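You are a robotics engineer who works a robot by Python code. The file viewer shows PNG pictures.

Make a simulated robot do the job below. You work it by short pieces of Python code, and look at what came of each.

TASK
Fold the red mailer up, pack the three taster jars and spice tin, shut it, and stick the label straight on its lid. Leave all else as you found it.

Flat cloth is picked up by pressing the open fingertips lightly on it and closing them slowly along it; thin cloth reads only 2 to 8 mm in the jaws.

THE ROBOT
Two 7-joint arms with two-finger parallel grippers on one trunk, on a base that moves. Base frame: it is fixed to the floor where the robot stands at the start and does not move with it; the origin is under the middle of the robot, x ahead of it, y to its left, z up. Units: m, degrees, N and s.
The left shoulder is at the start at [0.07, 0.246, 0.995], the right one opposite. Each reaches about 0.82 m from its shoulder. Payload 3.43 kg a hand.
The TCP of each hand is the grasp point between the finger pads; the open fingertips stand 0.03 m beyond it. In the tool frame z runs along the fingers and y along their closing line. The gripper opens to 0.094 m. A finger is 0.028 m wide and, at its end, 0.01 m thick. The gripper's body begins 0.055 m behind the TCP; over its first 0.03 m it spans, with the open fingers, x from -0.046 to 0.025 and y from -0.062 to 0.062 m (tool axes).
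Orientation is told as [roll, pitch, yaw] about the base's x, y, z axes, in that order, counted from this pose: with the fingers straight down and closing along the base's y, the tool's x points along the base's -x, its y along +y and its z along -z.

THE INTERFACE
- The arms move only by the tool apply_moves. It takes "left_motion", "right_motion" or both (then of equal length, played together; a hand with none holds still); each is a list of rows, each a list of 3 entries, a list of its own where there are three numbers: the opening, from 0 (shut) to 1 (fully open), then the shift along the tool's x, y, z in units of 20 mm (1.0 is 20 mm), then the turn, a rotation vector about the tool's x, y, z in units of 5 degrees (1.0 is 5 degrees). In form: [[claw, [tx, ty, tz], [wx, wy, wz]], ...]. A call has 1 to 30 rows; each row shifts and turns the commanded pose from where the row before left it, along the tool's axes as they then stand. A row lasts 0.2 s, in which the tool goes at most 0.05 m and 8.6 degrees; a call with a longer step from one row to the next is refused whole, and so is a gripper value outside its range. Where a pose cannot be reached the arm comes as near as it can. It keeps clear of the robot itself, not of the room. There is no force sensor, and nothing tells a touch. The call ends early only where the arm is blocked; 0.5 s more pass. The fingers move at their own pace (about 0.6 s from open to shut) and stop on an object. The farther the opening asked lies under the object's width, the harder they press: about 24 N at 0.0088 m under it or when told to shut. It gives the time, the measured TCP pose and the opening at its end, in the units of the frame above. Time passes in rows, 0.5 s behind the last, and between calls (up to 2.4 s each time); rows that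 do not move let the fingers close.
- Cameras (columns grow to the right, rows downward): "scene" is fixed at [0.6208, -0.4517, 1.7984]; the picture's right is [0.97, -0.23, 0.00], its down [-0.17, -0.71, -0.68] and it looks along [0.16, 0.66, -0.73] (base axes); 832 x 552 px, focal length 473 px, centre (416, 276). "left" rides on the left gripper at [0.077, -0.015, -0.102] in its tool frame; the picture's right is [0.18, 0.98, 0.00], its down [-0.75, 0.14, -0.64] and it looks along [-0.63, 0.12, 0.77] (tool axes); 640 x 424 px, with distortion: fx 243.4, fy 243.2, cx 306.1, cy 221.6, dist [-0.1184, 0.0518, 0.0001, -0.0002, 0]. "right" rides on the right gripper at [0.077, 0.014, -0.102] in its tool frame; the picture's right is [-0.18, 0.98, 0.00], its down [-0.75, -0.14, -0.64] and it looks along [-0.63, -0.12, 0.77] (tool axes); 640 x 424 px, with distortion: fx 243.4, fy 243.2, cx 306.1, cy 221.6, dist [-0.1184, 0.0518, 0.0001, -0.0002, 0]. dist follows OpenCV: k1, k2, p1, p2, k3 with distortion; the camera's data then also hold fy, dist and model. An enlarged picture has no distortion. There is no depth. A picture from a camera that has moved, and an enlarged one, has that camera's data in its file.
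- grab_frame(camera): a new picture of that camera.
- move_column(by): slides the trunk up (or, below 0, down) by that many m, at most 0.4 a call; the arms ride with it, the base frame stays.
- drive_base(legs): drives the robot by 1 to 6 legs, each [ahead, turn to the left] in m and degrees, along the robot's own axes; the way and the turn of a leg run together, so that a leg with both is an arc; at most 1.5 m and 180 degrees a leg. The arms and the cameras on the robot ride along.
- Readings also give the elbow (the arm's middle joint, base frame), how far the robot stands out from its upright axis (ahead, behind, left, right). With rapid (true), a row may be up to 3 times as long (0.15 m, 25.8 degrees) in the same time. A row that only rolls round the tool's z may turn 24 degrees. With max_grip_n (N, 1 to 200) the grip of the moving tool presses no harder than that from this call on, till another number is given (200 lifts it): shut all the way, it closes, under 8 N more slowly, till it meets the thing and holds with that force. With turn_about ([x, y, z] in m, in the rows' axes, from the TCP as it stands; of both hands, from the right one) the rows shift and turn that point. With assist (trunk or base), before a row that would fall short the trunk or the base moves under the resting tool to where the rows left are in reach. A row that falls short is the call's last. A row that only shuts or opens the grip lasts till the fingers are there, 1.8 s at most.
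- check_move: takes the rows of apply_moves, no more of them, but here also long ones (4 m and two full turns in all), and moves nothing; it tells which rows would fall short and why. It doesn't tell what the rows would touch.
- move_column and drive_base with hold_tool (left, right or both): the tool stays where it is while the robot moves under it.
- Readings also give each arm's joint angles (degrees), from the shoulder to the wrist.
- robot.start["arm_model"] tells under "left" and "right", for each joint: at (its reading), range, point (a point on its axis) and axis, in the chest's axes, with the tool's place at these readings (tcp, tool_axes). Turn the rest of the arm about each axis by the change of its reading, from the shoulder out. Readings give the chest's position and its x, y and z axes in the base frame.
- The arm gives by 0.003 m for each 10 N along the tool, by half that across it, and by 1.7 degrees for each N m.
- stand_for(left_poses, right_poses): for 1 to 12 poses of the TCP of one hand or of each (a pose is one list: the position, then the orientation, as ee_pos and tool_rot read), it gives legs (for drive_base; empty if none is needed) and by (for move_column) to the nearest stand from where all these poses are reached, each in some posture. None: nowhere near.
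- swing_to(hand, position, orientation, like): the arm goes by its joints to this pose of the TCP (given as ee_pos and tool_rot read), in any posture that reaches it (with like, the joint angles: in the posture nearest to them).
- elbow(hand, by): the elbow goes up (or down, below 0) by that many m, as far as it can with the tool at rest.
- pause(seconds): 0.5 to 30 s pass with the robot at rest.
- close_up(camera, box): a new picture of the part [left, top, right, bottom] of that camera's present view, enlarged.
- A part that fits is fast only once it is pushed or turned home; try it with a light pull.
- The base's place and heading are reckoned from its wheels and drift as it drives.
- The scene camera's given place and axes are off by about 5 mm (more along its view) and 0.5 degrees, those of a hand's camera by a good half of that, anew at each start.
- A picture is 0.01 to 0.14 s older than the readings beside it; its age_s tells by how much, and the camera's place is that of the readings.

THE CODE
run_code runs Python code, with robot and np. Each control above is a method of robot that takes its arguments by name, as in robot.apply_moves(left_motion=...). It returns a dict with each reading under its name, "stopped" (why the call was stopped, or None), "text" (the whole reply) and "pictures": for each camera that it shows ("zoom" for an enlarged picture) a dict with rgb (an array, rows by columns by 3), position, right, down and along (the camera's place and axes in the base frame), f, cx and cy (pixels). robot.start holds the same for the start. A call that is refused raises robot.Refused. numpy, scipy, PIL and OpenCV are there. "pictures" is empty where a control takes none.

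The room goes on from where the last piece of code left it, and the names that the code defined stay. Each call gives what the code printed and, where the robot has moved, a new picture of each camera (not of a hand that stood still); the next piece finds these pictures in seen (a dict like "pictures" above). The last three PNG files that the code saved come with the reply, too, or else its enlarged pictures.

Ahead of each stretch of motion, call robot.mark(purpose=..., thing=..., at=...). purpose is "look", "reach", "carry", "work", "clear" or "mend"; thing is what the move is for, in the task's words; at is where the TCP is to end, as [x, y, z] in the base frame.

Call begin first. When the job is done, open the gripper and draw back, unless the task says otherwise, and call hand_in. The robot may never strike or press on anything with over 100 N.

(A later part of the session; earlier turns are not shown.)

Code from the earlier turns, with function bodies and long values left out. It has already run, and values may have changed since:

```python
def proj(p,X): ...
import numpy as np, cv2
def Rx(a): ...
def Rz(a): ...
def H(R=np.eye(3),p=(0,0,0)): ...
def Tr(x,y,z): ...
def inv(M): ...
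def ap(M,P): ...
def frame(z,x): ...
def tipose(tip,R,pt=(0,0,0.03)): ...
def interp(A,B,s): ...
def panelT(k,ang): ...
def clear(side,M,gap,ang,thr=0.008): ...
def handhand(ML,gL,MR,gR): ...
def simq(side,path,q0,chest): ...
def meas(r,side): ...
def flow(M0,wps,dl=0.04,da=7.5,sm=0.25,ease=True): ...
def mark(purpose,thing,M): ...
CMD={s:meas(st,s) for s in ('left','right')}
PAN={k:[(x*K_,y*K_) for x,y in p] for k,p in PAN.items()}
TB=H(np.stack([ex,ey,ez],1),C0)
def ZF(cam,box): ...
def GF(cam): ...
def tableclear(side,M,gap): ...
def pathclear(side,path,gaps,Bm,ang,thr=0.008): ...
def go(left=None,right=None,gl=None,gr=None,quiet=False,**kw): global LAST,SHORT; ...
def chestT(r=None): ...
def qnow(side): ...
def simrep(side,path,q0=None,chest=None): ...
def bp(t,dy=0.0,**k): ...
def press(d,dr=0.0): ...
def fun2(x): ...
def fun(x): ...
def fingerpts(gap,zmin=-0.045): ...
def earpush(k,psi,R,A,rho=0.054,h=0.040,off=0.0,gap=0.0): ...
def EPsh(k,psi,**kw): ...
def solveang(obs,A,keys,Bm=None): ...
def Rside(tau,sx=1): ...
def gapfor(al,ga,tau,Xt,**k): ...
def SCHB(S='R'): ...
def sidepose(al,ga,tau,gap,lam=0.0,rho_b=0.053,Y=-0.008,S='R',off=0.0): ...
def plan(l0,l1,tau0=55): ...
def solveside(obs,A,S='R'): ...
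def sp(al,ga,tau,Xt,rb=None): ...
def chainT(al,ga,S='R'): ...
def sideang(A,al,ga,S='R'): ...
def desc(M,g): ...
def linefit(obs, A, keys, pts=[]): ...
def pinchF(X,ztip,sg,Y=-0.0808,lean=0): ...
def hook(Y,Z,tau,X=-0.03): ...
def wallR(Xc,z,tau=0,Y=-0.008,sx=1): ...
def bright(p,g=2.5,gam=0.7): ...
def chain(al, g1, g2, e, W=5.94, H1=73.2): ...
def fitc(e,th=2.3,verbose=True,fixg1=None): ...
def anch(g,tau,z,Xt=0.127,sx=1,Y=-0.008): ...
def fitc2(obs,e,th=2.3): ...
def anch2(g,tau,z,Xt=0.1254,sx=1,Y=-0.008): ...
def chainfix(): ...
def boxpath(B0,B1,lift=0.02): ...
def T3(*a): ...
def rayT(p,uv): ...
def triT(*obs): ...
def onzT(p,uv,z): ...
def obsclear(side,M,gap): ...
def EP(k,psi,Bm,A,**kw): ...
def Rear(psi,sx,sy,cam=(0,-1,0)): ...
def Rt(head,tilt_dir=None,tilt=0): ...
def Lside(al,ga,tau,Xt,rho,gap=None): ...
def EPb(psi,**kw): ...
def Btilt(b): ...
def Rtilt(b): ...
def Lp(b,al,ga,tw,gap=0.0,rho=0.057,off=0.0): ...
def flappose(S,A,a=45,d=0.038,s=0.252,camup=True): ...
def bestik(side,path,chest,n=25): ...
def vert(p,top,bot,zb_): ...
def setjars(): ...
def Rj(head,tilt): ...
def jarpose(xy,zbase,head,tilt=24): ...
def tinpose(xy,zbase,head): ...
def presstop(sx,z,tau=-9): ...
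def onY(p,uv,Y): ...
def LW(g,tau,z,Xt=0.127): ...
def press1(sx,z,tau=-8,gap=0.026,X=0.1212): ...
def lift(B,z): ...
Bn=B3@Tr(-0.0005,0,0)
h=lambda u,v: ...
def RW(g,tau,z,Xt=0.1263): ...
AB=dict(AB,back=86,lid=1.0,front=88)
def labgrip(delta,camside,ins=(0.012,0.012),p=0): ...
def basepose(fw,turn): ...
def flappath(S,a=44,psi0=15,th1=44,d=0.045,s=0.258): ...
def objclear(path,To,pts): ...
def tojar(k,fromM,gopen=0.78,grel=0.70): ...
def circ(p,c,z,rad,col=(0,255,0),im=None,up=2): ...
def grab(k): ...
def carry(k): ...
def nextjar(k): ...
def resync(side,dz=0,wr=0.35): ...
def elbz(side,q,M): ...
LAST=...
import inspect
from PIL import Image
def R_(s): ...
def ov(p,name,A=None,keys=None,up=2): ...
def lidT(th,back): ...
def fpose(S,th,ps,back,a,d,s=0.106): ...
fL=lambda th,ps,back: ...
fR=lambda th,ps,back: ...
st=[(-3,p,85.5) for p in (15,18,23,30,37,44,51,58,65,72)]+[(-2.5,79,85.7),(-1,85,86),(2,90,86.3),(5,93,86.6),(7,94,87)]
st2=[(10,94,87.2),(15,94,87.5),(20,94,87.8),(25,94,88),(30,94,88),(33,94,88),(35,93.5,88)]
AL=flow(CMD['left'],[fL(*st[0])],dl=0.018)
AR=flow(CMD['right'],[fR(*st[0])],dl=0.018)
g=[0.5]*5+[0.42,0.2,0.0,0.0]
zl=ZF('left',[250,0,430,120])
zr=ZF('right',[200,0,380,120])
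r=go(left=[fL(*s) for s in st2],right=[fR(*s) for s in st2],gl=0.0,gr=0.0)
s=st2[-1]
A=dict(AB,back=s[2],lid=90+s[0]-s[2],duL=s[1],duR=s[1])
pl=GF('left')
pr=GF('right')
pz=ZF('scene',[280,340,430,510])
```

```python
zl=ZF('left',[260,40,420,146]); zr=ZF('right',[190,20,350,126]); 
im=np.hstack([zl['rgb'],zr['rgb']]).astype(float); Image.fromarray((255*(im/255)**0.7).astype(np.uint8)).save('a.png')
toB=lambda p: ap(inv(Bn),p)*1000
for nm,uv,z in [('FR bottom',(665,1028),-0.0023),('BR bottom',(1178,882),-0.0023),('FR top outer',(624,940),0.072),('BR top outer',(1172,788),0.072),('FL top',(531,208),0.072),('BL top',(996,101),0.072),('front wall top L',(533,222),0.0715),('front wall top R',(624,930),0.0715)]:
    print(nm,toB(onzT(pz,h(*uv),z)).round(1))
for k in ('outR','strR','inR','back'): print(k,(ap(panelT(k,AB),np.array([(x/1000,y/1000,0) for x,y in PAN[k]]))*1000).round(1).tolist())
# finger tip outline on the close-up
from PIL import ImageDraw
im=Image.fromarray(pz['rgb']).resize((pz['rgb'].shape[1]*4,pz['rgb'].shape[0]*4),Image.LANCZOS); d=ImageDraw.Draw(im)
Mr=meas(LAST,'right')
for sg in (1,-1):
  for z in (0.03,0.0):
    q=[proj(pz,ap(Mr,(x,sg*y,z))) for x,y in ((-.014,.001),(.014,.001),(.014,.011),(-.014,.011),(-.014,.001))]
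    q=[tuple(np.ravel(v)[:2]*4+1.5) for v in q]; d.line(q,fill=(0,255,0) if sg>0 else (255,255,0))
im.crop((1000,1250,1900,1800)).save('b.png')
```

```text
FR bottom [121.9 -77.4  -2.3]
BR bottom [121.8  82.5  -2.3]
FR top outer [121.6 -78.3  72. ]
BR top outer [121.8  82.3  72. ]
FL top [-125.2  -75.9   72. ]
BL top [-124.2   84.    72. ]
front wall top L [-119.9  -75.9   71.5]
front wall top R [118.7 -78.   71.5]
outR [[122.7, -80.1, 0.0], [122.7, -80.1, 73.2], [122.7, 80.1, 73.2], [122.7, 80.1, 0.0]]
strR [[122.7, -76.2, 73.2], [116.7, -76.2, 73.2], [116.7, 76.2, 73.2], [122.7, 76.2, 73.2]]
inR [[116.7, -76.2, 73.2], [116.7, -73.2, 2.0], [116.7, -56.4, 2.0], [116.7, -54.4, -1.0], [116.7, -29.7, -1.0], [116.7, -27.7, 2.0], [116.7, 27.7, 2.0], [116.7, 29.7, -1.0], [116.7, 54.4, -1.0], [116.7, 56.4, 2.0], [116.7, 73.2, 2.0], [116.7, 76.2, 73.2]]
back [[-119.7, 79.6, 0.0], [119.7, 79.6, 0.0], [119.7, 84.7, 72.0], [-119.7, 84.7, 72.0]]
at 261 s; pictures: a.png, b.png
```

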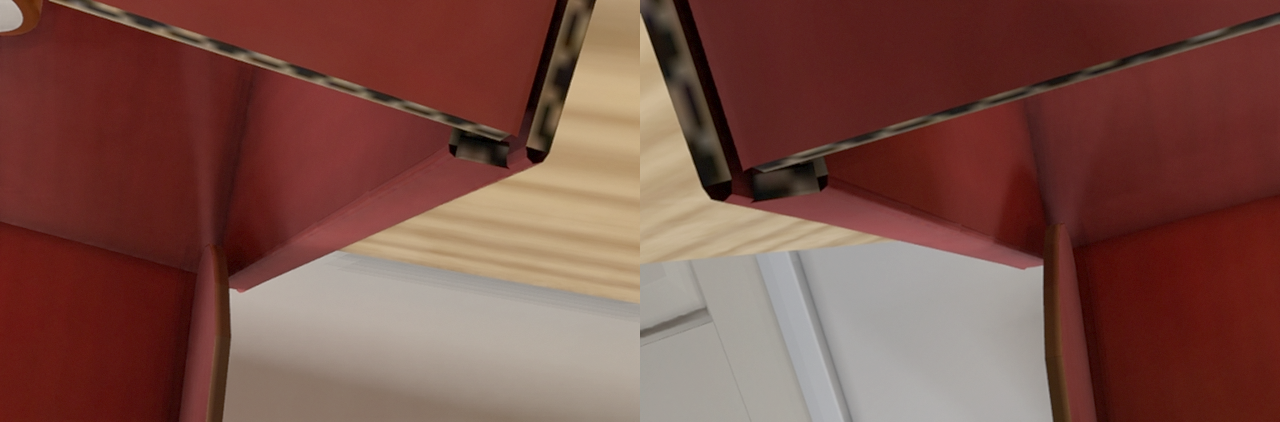

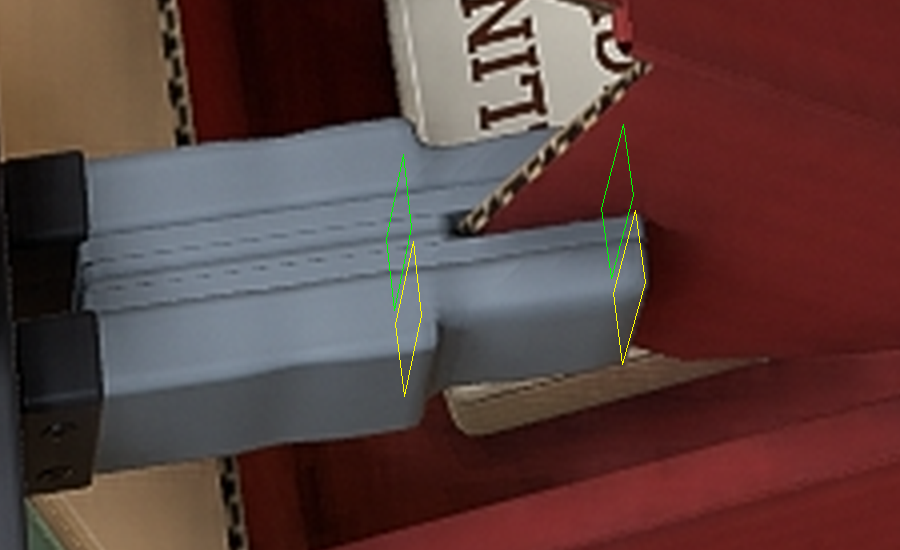

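```python
Bn=Bn@Tr(-0.0015,0.003,0)@H(Rz(-0.4)); BB=TB@Bn; Bi=inv(BB)
AB.update(front=89.5,back=90,lid=35,duL=92,duR=92,tuck=0)
def tuckT(th,ph): return lidT(th,90)@Tr(0,0.15433,0)@H(Rx(ph))
CORN=np.array([(x,y,0.028) for x in (-.012,.012) for y in (-.008,.008)]); RAD=0.002
def roll(frames,Rs,X0,r0,pen=0.0):
    "poses (box frame) of a shut fingertip rolling without slip on a panel's outer face"
    out=[];info=[];prev=None
    for T,R in zip(frames,Rs):
        n=T[:3,2]; k=int(np.argmax((CORN@R.T)@n)); c=CORN[k]
        if prev is None: xy=np.array([X0,r0])
        else: xy=ap(inv(prev[0])@prev[1],c)[:2]
        p=ap(T,(xy[0],xy[1],-0.00115-RAD+pen)); M=H(R); M[:3,3]=p-R@c
        out.append(M); info.append((k,round(xy[0]*1000),round(xy[1]*1000))); prev=(T,M)
    return out,info
def ang(th,ph): return dict(AB,lid=th,tuck=ph)
def armcheck(side,Ms,q0=None):
    Q=simq(side,[BB@m for m in Ms],qnow(side) if q0 is None else q0,chestT())
    return Q
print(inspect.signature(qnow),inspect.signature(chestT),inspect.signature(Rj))
# stage B/D for the left
sB=[(35,p) for p in np.arange(0,71,7.0)]
sD=[(35+31*s,70+35*min(1,s*1.25)) for s in np.linspace(0,1,11)[1:]]+[(68,104),(69.5,103)]
for yaw,b0,b1,b2 in [(0,20,30,80),(15,20,35,80),(25,20,35,80),(15,20,30,55)]:
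    bs=list(np.linspace(b0,b1,len(sB)))+list(np.linspace(b1,b2,11)[1:])+[b2,b2]
    Ms,info=roll([tuckT(*s) for s in sB+sD],[Rj(90-yaw,b) for b in bs],0.02,0.058)
    cur=Bi@CMD['left']; back=cur@Tr(0,0,-0.045)
    w=[back,tipose((-0.135,-0.085,0.21),interp(cur,Ms[0],0.4)[:3,:3]),tipose((-0.10,-0.06,0.285),interp(cur,Ms[0],0.8)[:3,:3]),Tr(-0.015,0.012,0.035)@Ms[0],Ms[0]]
    Pa=flow(cur,w,dl=0.04,da=8,sm=0.15)
    print('yaw',yaw,b0,b1,b2,info[::4],info[-1])
    simrep('left',[BB@m for m in Pa+Ms])
    print('  hh',[round(float(handhand(BB@m,0,CMD['right'],0.003)[0]),3) for m in Ms[:len(sB)]])
```

```text
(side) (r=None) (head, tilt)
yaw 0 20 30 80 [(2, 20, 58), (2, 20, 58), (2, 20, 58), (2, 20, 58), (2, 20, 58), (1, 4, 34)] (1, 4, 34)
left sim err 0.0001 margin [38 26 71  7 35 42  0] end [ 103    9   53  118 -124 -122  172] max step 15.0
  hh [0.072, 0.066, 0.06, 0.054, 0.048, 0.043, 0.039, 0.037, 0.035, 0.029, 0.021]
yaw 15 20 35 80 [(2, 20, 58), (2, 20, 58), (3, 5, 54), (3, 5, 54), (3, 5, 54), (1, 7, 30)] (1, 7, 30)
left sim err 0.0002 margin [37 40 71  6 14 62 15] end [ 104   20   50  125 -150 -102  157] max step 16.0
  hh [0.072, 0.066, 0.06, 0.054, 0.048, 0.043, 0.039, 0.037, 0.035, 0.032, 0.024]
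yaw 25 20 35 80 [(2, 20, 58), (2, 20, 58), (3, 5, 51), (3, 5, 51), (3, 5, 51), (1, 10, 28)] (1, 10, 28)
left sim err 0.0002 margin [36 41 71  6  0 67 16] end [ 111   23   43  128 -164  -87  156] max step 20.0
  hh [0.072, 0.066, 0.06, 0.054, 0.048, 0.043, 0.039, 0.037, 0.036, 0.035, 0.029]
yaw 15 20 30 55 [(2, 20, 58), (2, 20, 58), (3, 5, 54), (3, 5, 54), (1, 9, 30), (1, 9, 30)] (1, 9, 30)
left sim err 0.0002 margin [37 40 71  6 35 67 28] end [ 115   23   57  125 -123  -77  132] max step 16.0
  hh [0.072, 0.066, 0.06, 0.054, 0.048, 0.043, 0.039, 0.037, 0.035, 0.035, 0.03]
at 261 s; pictures: none, as the robot has not moved
```

```python
resync('left')
def showQ(side,Ms,q0=None):
    out=simq(side,[BB@m for m in Ms],qnow(side) if q0 is None else q0,chestT()); return out
sB=[(35,p) for p in np.arange(0,71,7.0)]
sD=[(35+31*s,70+35*min(1,s*1.25)) for s in np.linspace(0,1,11)[1:]]+[(68,104),(69.5,103)]
def leftplan(rho,X0=0.012,r0=0.056):
    bB=list(np.linspace(20,36,len(sB))); bD=[max(36+(i+1)*4.7,s[0]+s[1]-90+4) for i,s in enumerate(sD)]; bD=[min(b,86) for b in bD]
    Ms,info=roll([tuckT(*s) for s in sB+sD],[Rj(90,b)@Rz(rho) for b in bB+bD],X0,r0)
    return Ms,info,bD
for rho in (-25,25):
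    Ms,info,bD=leftplan(rho)
    cur=Bi@CMD['left']; Ri=lambda s: interp(cur,Ms[0],s)[:3,:3]
    w=[tipose((-0.109,-0.048,0.160),Ri(0.15)),tipose((-0.135,-0.058,0.215),Ri(0.5)),tipose((-0.095,-0.035,0.278),Ri(0.85)),tipose((-0.015,-0.004,0.268),Ri(1)),Tr(0,0.008,0.006)@Ms[0]]
    Pa=flow(cur,w,dl=0.04,da=8,sm=0.15)
    print('rho',rho,len(Pa),info[::4],info[-1],np.round(bD))
    simrep('left',[BB@m for m in Pa]); simrep('left',[BB@m for m in Pa+Ms[:len(sB)]]); simrep('left',[BB@m for m in Pa+Ms])
    print('  hh',[round(float(handhand(BB@m,0,CMD['right'],0.003)[0]),3) for m in Ms[:len(sB)]])
    print('  cam',ap(Ms[len(sB)-1],(0.077,-0.015,-0.102)).round(3),ap(Ms[-1],(0.077,-0.015,-0.102)).round(3))
```

```text
rho -25 10 [(3, 12, 56), (3, 12, 56), (3, 12, 56), (3, 12, 56), (3, 12, 56), (3, 12, 56)] (3, 12, 56) [41. 45. 50. 55. 60. 64. 71. 79. 82. 85. 86. 86.]
left sim err 0.0001 margin [41 36 71 13 40 63 31] end [ 124   13   76   76  -43 -100  118] max step 14.0
left sim err 0.0002 margin [41 36 71 13 40 63 31] end [126  19  70 104 -70 -85 136] max step 14.0
left sim err 0.0002 margin [41 36 71 13  9 39  0] end [  73   21   74  117 -155 -125  172] max step 20.0
  hh [0.076, 0.07, 0.063, 0.057, 0.051, 0.046, 0.042, 0.038, 0.031, 0.02, 0.011]
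  cam [ 0.06  -0.18   0.262] [ 0.06  -0.208  0.03 ]
rho 25 10 [(2, 12, 56), (2, 12, 56), (2, 12, 56), (2, 12, 56), (2, 12, 56), (2, 12, 56)] (2, 12, 56) [41. 45. 50. 55. 60. 64. 71. 79. 82. 85. 86. 86.]
left sim err 0.0002 margin [37 36 74 11 38 65 35] end [126  13  73  76 -42 -98  66] max step 15.0
left sim err 0.0002 margin [37 36 74 11 38 65 35] end [129  19  67 105 -70 -81  85] max step 15.0
left sim err 0.0002 margin [37 14 74 11 38 45  6] end [ 118   -9   40  117 -112 -119  166] max step 15.0
  hh [0.076, 0.07, 0.064, 0.059, 0.054, 0.05, 0.046, 0.037, 0.028, 0.019, 0.012]
  cam [-0.009 -0.19   0.255] [-0.009 -0.209  0.017]
at 261 s; pictures: none, as the robot has not moved
```

```python
sB=[(35,p) for p in (0,5,12,20,28,36,44,52,59,65,68)]
sD=[(36,70),(38,74),(41,79),(44,85),(47,91),(50,96),(53,100),(56,103),(59,105),(61.5,105.5)]
sE=[(63.5,105.5),(66,105),(68,104),(69.5,103)]
def leftplan(rho,X0=0.012,r0=0.056):
    bB=list(np.linspace(18,26,len(sB))); bD=[max(26+(i+1)*5.3,s[0]+s[1]-90+4) for i,s in enumerate(sD+sE)]; bD=[min(b,86) for b in bD]
    Ms,info=roll([tuckT(*s) for s in sB+sD+sE],[Rj(90,b)@Rz(rho) for b in bB+bD],X0,r0)
    return Ms,info,bD
Ms,info,bD=leftplan(40)
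cur=Bi@CMD['left']; Ri=lambda s: interp(cur,Ms[0],s)[:3,:3]
w=[tipose((-0.109,-0.046,0.162),Ri(0.13)),tipose((-0.135,-0.056,0.215),Ri(0.45)),tipose((-0.105,-0.035,0.278),Ri(0.8)),tipose((-0.025,-0.002,0.272),Ri(1)),Tr(0,0.008,0.006)@Ms[0]]
Pa=flow(cur,w,dl=0.04,da=8,sm=0.15)
print(len(Pa),info[0],info[-1],np.round(bD))
simrep('left',[BB@m for m in Pa]); simrep('left',[BB@m for m in Pa+Ms[:len(sB)]]); simrep('left',[BB@m for m in Pa+Ms])
print('  hh',[round(float(handhand(BB@m,0,CMD['right'],0.003)[0]),3) for m in Ms[:len(sB)]])
gA=[0.22,0.22,0.22,0.22,0.12]+[0]*(len(Pa)-5)
pathclear('left',[BB@m for m in Pa],gA,Bn,ang(35,0),0.012)
for m,s in zip(Ms,sB+sD+sE):
    c=[(a,b,float(d)) for a,b,d in clear('left',m,0,ang(*s),0.012) if not(a.startswith('tip') and b=='tuck')]
    print(s,c,tableclear('left',BB@m,0))
# right hand on the lid
RR=frame(np.array([-0.80,0.02,-0.60]),np.array([0.60,0,-0.80]))
Mr_,infoR=roll([lidT(s[0],90) for s in [sB[-1]]+sD+sE],[RR]*(1+len(sD+sE)),0.074,0.060)
curR=Bi@CMD['right']; Rr=lambda s: interp(curR,Mr_[0],s)[:3,:3]
w=[tipose((0.112,-0.052,0.142),Rr(0.04)),tipose((0.160,-0.052,0.148),Rr(0.3)),tipose((0.172,0.015,0.155),Rr(0.7)),tipose((0.125,0.075,0.150),Rr(0.97)),Tr(0,0.008,0.006)@Mr_[0]]
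Pc=flow(curR,w,dl=0.04,da=8,sm=0.15); gC=[0.22]*5+[0.12]+[0]*(len(Pc)-6)
print('right',len(Pc),infoR[0],infoR[-1]); simrep('right',[BB@m for m in Pc]); simrep('right',[BB@m for m in Pc+Mr_])
pathclear('right',[BB@m for m in Pc],gC,Bn,ang(*sB[-1]),0.012)
print('  hh',[round(float(handhand(BB@Ms[len(sB)-1],0,BB@m,0.02)[0]),3) for m in Pc])
for m,s in list(zip(Mr_,[sB[-1]]+sD+sE))[::3]: print(s,[(a,b,float(d)) for a,b,d in clear('right',m,0,ang(*s),0.012)])
```

```text
11 (2, 12, 56) (2, 12, 56) [31. 37. 42. 47. 52. 60. 67. 73. 78. 81. 84. 86. 86. 86.]
left sim err 0.0000 margin [36 34 75 11 37 64 36] end [126  11  72  73 -39 -99  50] max step 16.0
left sim err 0.0002 margin [36 34 75 11 37 64 36] end [127  17  68  96 -56 -85  61] max step 16.0
left sim err 0.0002 margin [36 11 75 11 37 47 20] end [ 119  -12   39  117 -111 -117  152] max step 16.0
  hh [0.076, 0.072, 0.066, 0.06, 0.055, 0.05, 0.046, 0.042, 0.035, 0.029, 0.026]
  row 0 [('tip+', 'duL', 8.2)] table 0.0974 cam
  row 4 [('tip-', 'tuck', 9.1)] table 0.2194 tip-
  row 5 [('tip-', 'tuck', 5.9)] table 0.24259999999999998 tip-
  row 10 [('tip-', 'tuck', 9.4)] table 0.2501 tip-
(35, 0) [] (np.float64(0.24409999999999998), 'tip-')
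(35, 5) [] (np.float64(0.24130000000000001), 'tip-')
(35, 12) [] (np.float64(0.2369), 'tip-')
(35, 20) [] (np.float64(0.231), 'tip-')
(35, 28) [] (np.float64(0.2245), 'tip-')
(35, 36) [] (np.float64(0.2175), 'tip-')
(35, 44) [] (np.float64(0.21), 'tip-')
(35, 52) [] (np.float64(0.2023), 'tip-')
(35, 59) [] (np.float64(0.19540000000000002), 'tip-')
(35, 65) [] (np.float64(0.1896), 'tip-')
(35, 68) [] (np.float64(0.1866), 'tip-')
(36, 70) [] (np.float64(0.182), 'tip-')
(38, 74) [] (np.float64(0.173), 'tip-')
(41, 79) [] (np.float64(0.1606), 'tip-')
(44, 85) [] (np.float64(0.14759999999999998), 'tip-')
(47, 91) [] (np.float64(0.1351), 'tip-')
(50, 96) [] (np.float64(0.1173), 'cam')
(53, 100) [] (np.float64(0.0901), 'cam')
(56, 103) [] (np.float64(0.06670000000000001), 'cam')
(59, 105) [] (np.float64(0.047299999999999995), 'cam')
(61.5, 105.5) [] (np.float64(0.036), 'cam')
(63.5, 105.5) [('tip-', 'front', 10.8)] (np.float64(0.026199999999999998), 'cam')
(66, 105) [('tip+', 'front', 10.4), ('tip-', 'front', 4.1)] (np.float64(0.019899999999999998), 'cam')
(68, 104) [('tip+', 'front', 5.2), ('tip-', 'front', -0.2)] (np.float64(0.0184), 'cam')
(69.5, 103) [('tip+', 'front', 1.3), ('tip-', 'front', -3.2)] (np.float64(0.016800000000000002), 'cam')
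right 14 (3, 74, 60) (3, 74, 60)
right sim err 0.0002 margin [33 28 96  8  0 67 19] end [ 115    5   16   50 -163   82   52] max step 22.0
right sim err 0.0002 margin [33 28 96  8  0 67 19] end [ 119    8   17   64 -160   73   49] max step 22.0
  row 0 [('tip+', 'duR', 8.3)] table 0.0841 cam
  row 1 [('tip+', 'duR', 11.2)] table 0.1147 cam
  row 13 [('tip+', 'lid', 9.5)] table 0.12459999999999999 cam
  hh [0.028, 0.043, 0.059, 0.074, 0.081, 0.082, 0.087, 0.096, 0.105, 0.109, 0.116, 0.125, 0.11, 0.095]
(35, 68) [('tip+', 'lid', 0.6), ('fin+', 'lid', 5.1), ('tip-', 'lid', 7.7), ('body', 'lid', 7.7), ('body', 'tuck', 11.0), ('fin+', 'duR', 10.0), ('body', 'duR', 9.7)]
(41, 79) [('tip+', 'lid', 0.4), ('fin+', 'lid', 6.7), ('tip-', 'lid', 6.9)]
(50, 96) [('tip+', 'lid', 0.2), ('fin+', 'lid', 9.2), ('tip-', 'lid', 5.6)]
(59, 105) [('tip+', 'lid', 0.3), ('fin+', 'lid', 11.4), ('tip-', 'lid', 4.4)]
(66, 105) [('tip+', 'lid', 0.4), ('tip-', 'lid', 3.4)]
at 261 s; pictures: none, as the robot has not moved
```

```python
print(type(simq('right',[BB@m for m in Pc],qnow('right'),chestT())))
res=simq('right',[BB@m for m in Pc],qnow('right'),chestT()); print(np.round(res[0]))
R1=fpose('R',5,94,90,48,0.045)[:3,:3]; R2=fpose('R',0,55,90,48,0.045)[:3,:3]
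for zz in [(-0.80,0.02,-0.60),(-0.74,0.0,-0.67)]:
  RR=frame(np.array(zz),np.array([0.60,0,-0.80]))
  Mr_,infoR=roll([lidT(s[0],90) for s in [sB[-1]]+sD+sE],[RR]*(1+len(sD+sE)),0.080,0.060)
  w=[tipose((0.113,-0.052,0.140),interp(curR,H(R1),0.2)[:3,:3]),tipose((0.160,-0.048,0.142),interp(curR,H(R1),0.8)[:3,:3]),tipose((0.172,0.015,0.150),R2),tipose((0.130,0.072,0.146),interp(H(R2),H(RR),0.85)[:3,:3]),Tr(0,0.008,0.006)@Mr_[0]]
  Pc=flow(curR,w,dl=0.04,da=8.3,sm=0.15); gC=[0.22]*5+[0.12]+[0]*(len(Pc)-6)
  print('right',len(Pc)); simrep('right',[BB@m for m in Pc+Mr_])
  res=simq('right',[BB@m for m in Pc+Mr_[::4]],qnow('right'),chestT()); print(np.round(res[0]))
  pathclear('right',[BB@m for m in Pc],gC,Bn,ang(*sB[-1]),0.012)
  print('  hh',[round(float(handhand(BB@Ms[len(sB)-1],0,BB@m,0.02)[0]),3) for m in Pc])
  for m,s in list(zip(Mr_,[sB[-1]]+sD+sE))[:4:3]: print(s,[(a,b,float(d)) for a,b,d in clear('right',m,0,ang(*s),0.012)])
```

```text
<class 'tuple'>
[[ 116.   31.   51.  129. -138.  -97.  153.]
 [ 122.   39.   45.  135. -147.  -84.  145.]
 [ 129.   46.   37.  136. -159.  -66.  136.]
 [ 126.   61.   42.  136. -164.  -48.  114.]
 [ 128.   65.   41.  131. -163.  -31.   99.]
 [ 133.   62.   36.  125. -163.  -15.   89.]
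 [ 136.   56.   31.  117. -164.    1.   83.]
 [ 137.   50.   28.  108. -164.   17.   76.]
 [ 136.   42.   25.   98. -164.   33.   68.]
 [ 131.   32.   24.   86. -164.   48.   62.]
 [ 126.   22.   20.   71. -164.   64.   56.]
 [ 118.   11.   14.   53. -164.   82.   51.]
 [ 116.    6.   15.   50. -164.   83.   51.]
 [ 115.    5.   16.   50. -163.   82.   52.]]
right 16
right sim err 0.0002 margin [43 48 58 13 32 67 20] end [ 88  32  87  64 -20 -73 -54] max step 23.0
[[ 116.   31.   53.  128. -132.  -97.  152.]
 [ 121.   36.   54.  131. -124.  -90.  143.]
 [ 125.   41.   54.  130. -116.  -81.  131.]
 [ 127.   46.   54.  127. -111.  -71.  114.]
 [ 127.   49.   53.  124. -110.  -61.   97.]
 [ 127.   51.   53.  120. -104.  -51.   79.]
 [ 127.   51.   53.  114.  -93.  -45.   58.]
 [ 124.   51.   55.  108.  -78.  -43.   35.]
 [ 119.   51.   60.  102.  -65.  -43.   16.]
 [ 112.   51.   66.   96.  -55.  -45.   -2.]
 [ 106.   49.   72.   89.  -44.  -50.  -17.]
 [ 100.   46.   78.   80.  -35.  -57.  -29.]
 [  96.   41.   83.   71.  -26.  -66.  -39.]
 [  93.   34.   86.   59.  -19.  -76.  -47.]
 [  91.   28.   88.   53.  -16.  -81.  -51.]
 [  90.   25.   89.   50.  -15.  -82.  -52.]
 [  90.   27.   88.   54.  -16.  -80.  -52.]
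 [  89.   29.   88.   58.  -17.  -78.  -52.]
 [  89.   31.   88.   61.  -18.  -75.  -53.]
 [  88.   32.   87.   64.  -19.  -74.  -53.]]
  row 0 [('tip+', 'duR', 7.7)] table 0.0888 cam
  row 1 [('tip+', 'duR', 6.9)] table 0.1248 cam
  row 15 [('tip+', 'lid', 9.5)] table 0.12459999999999999 cam
  hh [0.022, 0.02, 0.023, 0.026, 0.03, 0.039, 0.051, 0.066, 0.076, 0.084, 0.092, 0.102, 0.112, 0.121, 0.11, 0.1]
(35, 68) [('tip+', 'lid', 0.6), ('fin+', 'lid', 5.0), ('tip-', 'lid', 7.5), ('body', 'lid', 11.7), ('fin+', 'duR', 7.8)]
(41, 79) [('tip+', 'lid', 0.4), ('fin+', 'lid', 6.7), ('tip-', 'lid', 6.7), ('fin+', 'duR', 9.5)]
right 16
right sim err 0.0002 margin [43 45 61 13 32 67 20] end [ 91  30  85  63 -21 -76 -50] max step 23.0
[[ 116.   31.   53.  128. -132.  -97.  152.]
 [ 121.   36.   54.  131. -124.  -90.  143.]
 [ 125.   41.   54.  130. -116.  -81.  131.]
 [ 127.   46.   54.  127. -111.  -71.  114.]
 [ 127.   49.   53.  124. -110.  -60.   97.]
 [ 127.   51.   53.  120. -104.  -51.   79.]
 [ 127.   51.   53.  114.  -92.  -45.   57.]
 [ 124.   51.   55.  108.  -77.  -43.   35.]
 [ 119.   51.   60.  101.  -65.  -44.   15.]
 [ 113.   50.   66.   95.  -54.  -47.   -1.]
 [ 107.   47.   72.   88.  -44.  -52.  -16.]
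 [ 102.   44.   77.   79.  -35.  -60.  -27.]
 [  98.   39.   81.   69.  -27.  -69.  -37.]
 [  95.   32.   84.   57.  -20.  -79.  -44.]
 [  93.   25.   86.   50.  -17.  -84.  -47.]
 [  92.   22.   86.   47.  -16.  -86.  -49.]
 [  92.   24.   86.   52.  -18.  -83.  -49.]
 [  92.   26.   86.   56.  -19.  -81.  -49.]
 [  91.   28.   85.   60.  -20.  -78.  -49.]
 [  91.   30.   85.   62.  -21.  -77.  -50.]]
  row 0 [('tip+', 'duR', 7.7)] table 0.0888 cam
  row 1 [('tip+', 'duR', 6.9)] table 0.12490000000000001 cam
  row 15 [('tip+', 'lid', 9.4)] table 0.1269 tip+
  hh [0.022, 0.02, 0.023, 0.026, 0.03, 0.039, 0.052, 0.066, 0.076, 0.083, 0.091, 0.101, 0.111, 0.118, 0.106, 0.095]
(35, 68) [('tip+', 'lid', 0.6), ('fin+', 'lid', 7.1), ('tip-', 'lid', 7.4), ('body', 'lid', 10.4), ('fin+', 'duR', 10.4)]
(41, 79) [('tip+', 'lid', 0.4), ('fin+', 'lid', 8.7), ('tip-', 'lid', 6.6)]
at 261 s; pictures: none, as the robot has not moved
```

```python
Ms,info,bD=leftplan(40,X0=0.005)
cur=Bi@CMD['left']; Ri=lambda s: interp(cur,Ms[0],s)[:3,:3]
w=[tipose((-0.111,-0.047,0.162),Ri(0.13)),tipose((-0.143,-0.056,0.215),Ri(0.45)),tipose((-0.115,-0.033,0.284),Ri(0.8)),tipose((-0.030,0.0,0.275),Ri(1)),Tr(0,0.008,0.006)@Ms[0]]
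Pa=[cur]+flow(cur,w,dl=0.04,da=8,sm=0.15)
gA=[0.22]*5+[0.12]+[0]*(len(Pa)-6)
pathclear('left',[BB@m for m in Pa[2:]],gA[2:],Bn,ang(35,0),0.012); simrep('left',[BB@m for m in Pa+Ms])
mark('reach','red mailer tuck flap',BB@Pa[-1])
r=go(left=[BB@m for m in Pa],gl=gA)
A=ang(35,0)
pl=GF('left'); pr=GF('right'); pz=ZF('scene',[270,300,440,510])
ov(pl,'a.png',A,keys=['tuck','strL','strR','front']); ov(pr,'b.png',A,keys=['lid','duR','strR','front']); ov(pz,'c.png',A,keys=['lid','duR','tuck','outR'],up=2)
```

```text
row 9 [('tip-', 'tuck', 9.4)] table 0.2501 tip-
left sim err 0.0002 margin [35 13 75 11 33 46 20] end [ 119  -10   39  118 -112 -118  152] max step 17.0
left T [ -75.4 -106.2  281.2] err(T axes) ee [ 1.5  0.6 -0.1] cam [ 0.5  1.  -1.6] deg [ 0.1 -0.1  0.1] gap 0.0003 q [126  12  72  74 -39 -98  49]
t 264.7 chest z 1.0947 stopped None
at 265 s; pictures: scene, left, a.png, b.png, c.png
```

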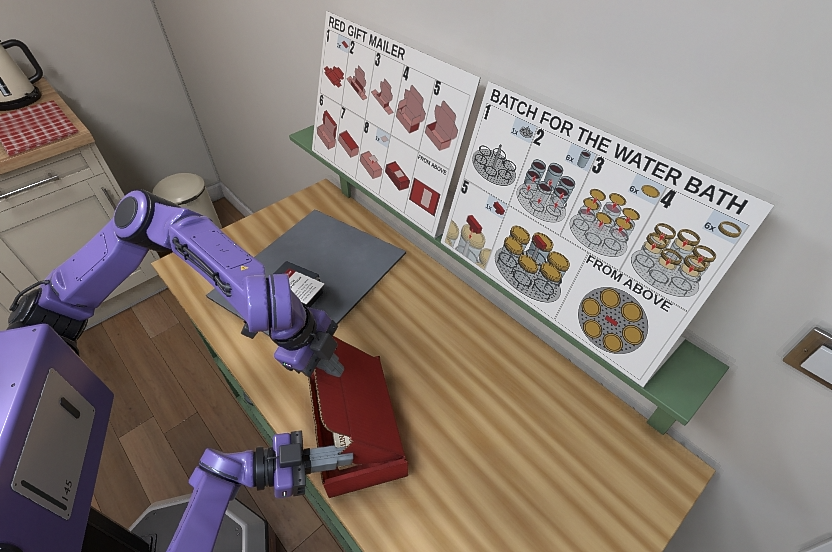

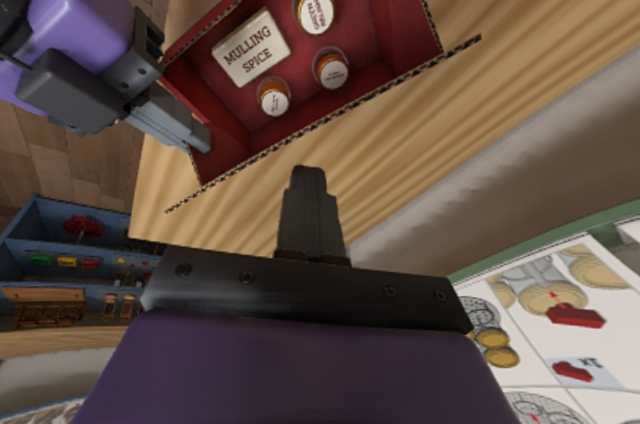

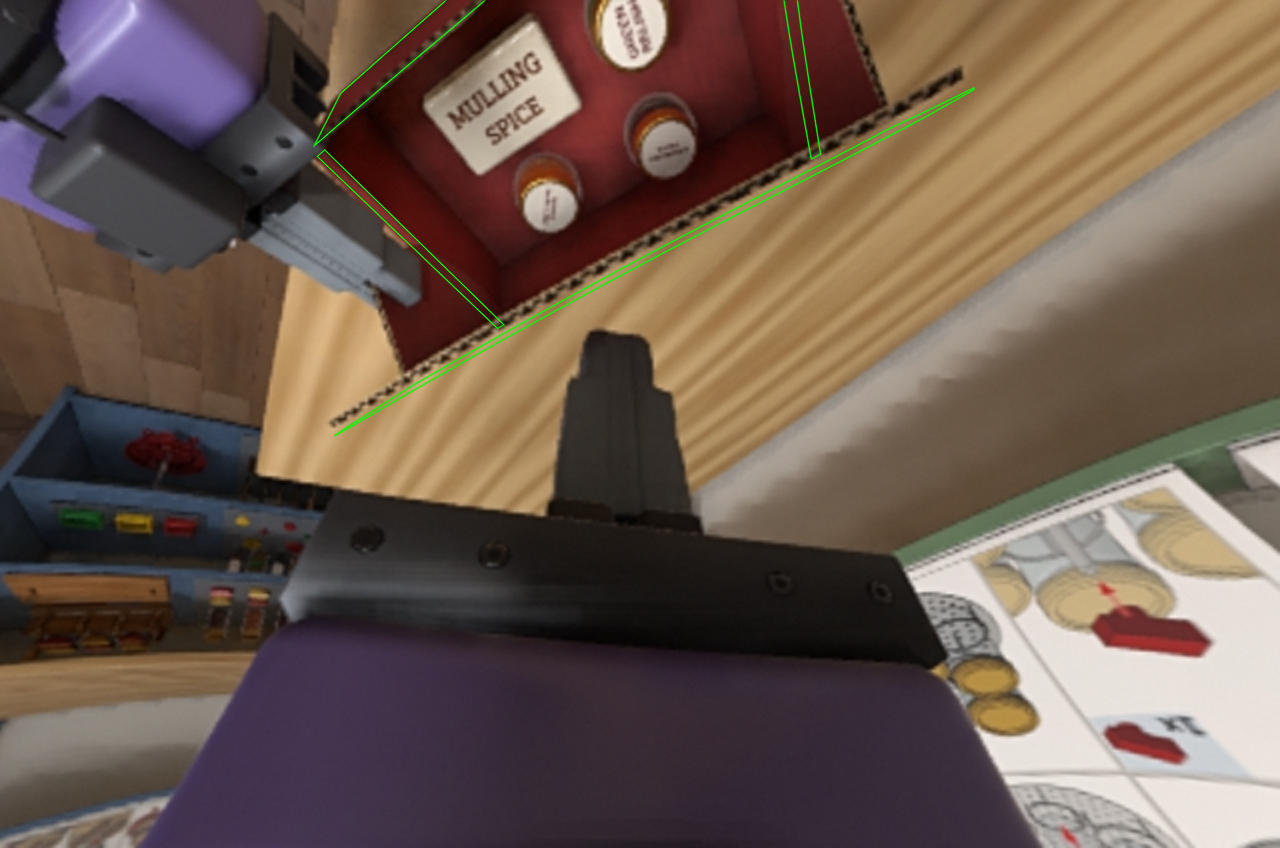

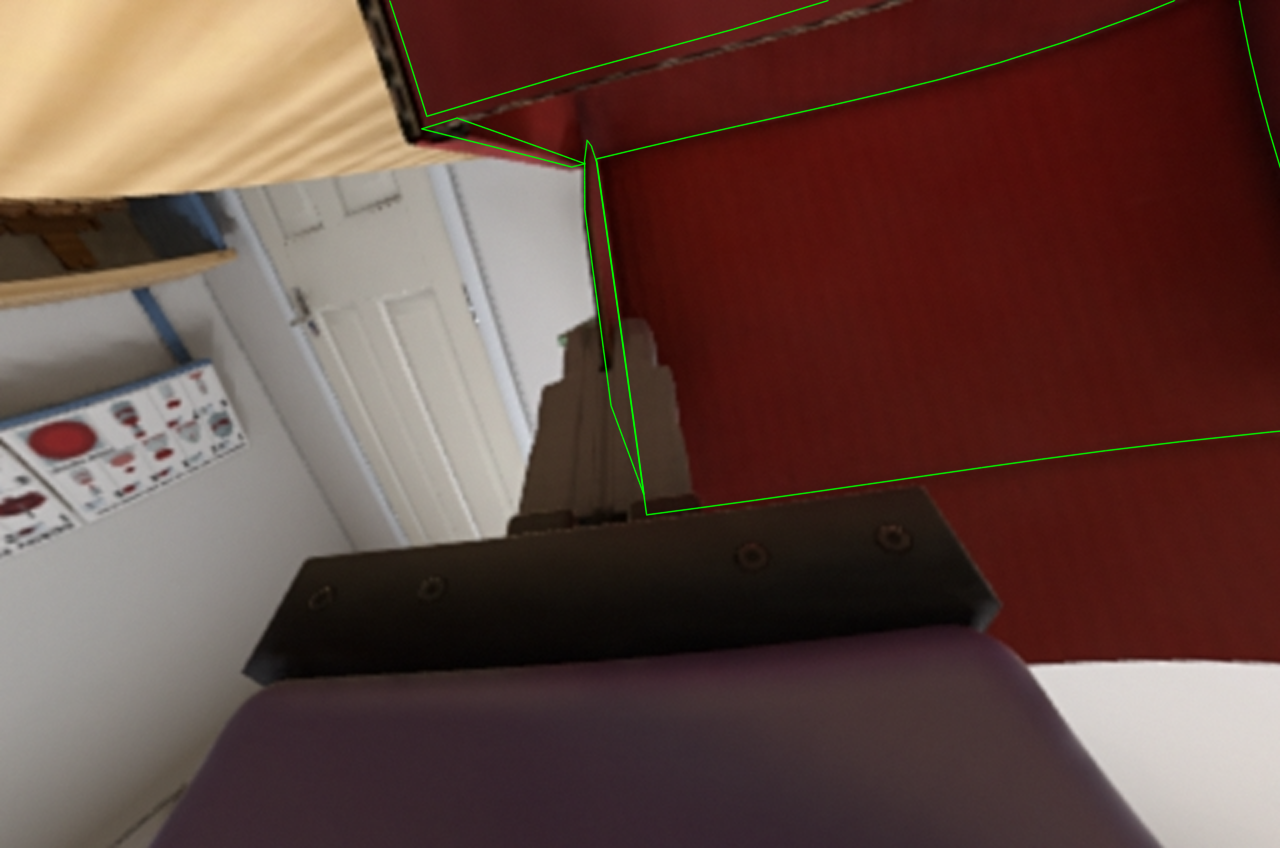

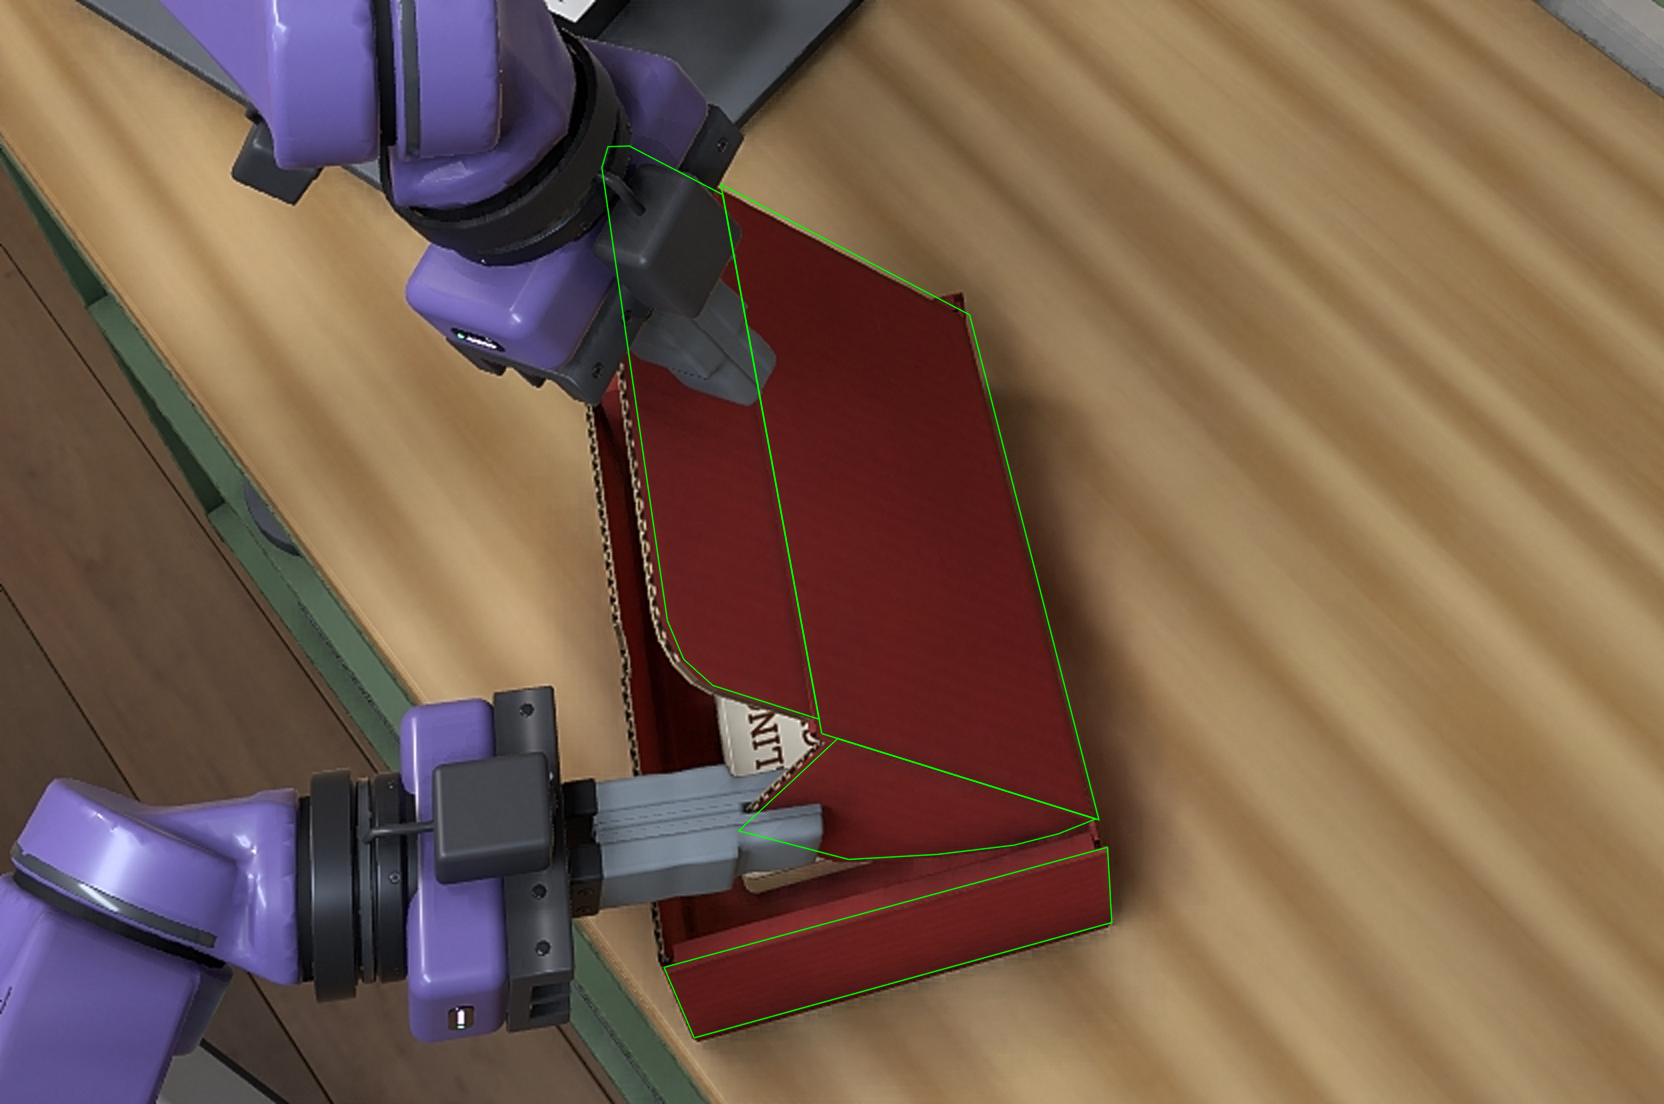

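```python
sB=[(35.7,p) for p in (0,5,12,20,28,36,44,52,59,65,68)]
sD=[(36.7,70),(38.5,74),(41,79),(44,85),(47,91),(50,96),(53,100),(56,103),(59,105),(61.5,105.5)]
Ms,info,bD=leftplan(40,X0=0.005,r0=0.0555)
mark('work','red mailer tuck flap',BB@Ms[len(sB)-1])
r=go(left=[BB@m for m in Ms[:len(sB)]],gl=0.0)
A=ang(*sB[-1])
pl=GF('left'); pr=GF('right'); pz=ZF('scene',[270,320,440,510])
ov(pl,'a.png',A,keys=['tuck','lid','strL','strR','front']); ov(pr,'b.png',A,keys=['lid','tuck','duR','strR','front']); ov(pz,'c.png',A,keys=['lid','duR','tuck','outR'],up=2)
```

```text
left T [ -93.8 -140.4  219.1] err(T axes) ee [0.7 1.5 1.1] cam [0.3 1.1 1.5] deg [-0.1 -0.3 -0.1] gap 0.0003 q [127  19  68  97 -57 -85  61]
t 267.4 chest z 1.0951 stopped None
at 267 s; pictures: scene, left, a.png, b.png, c.png
```

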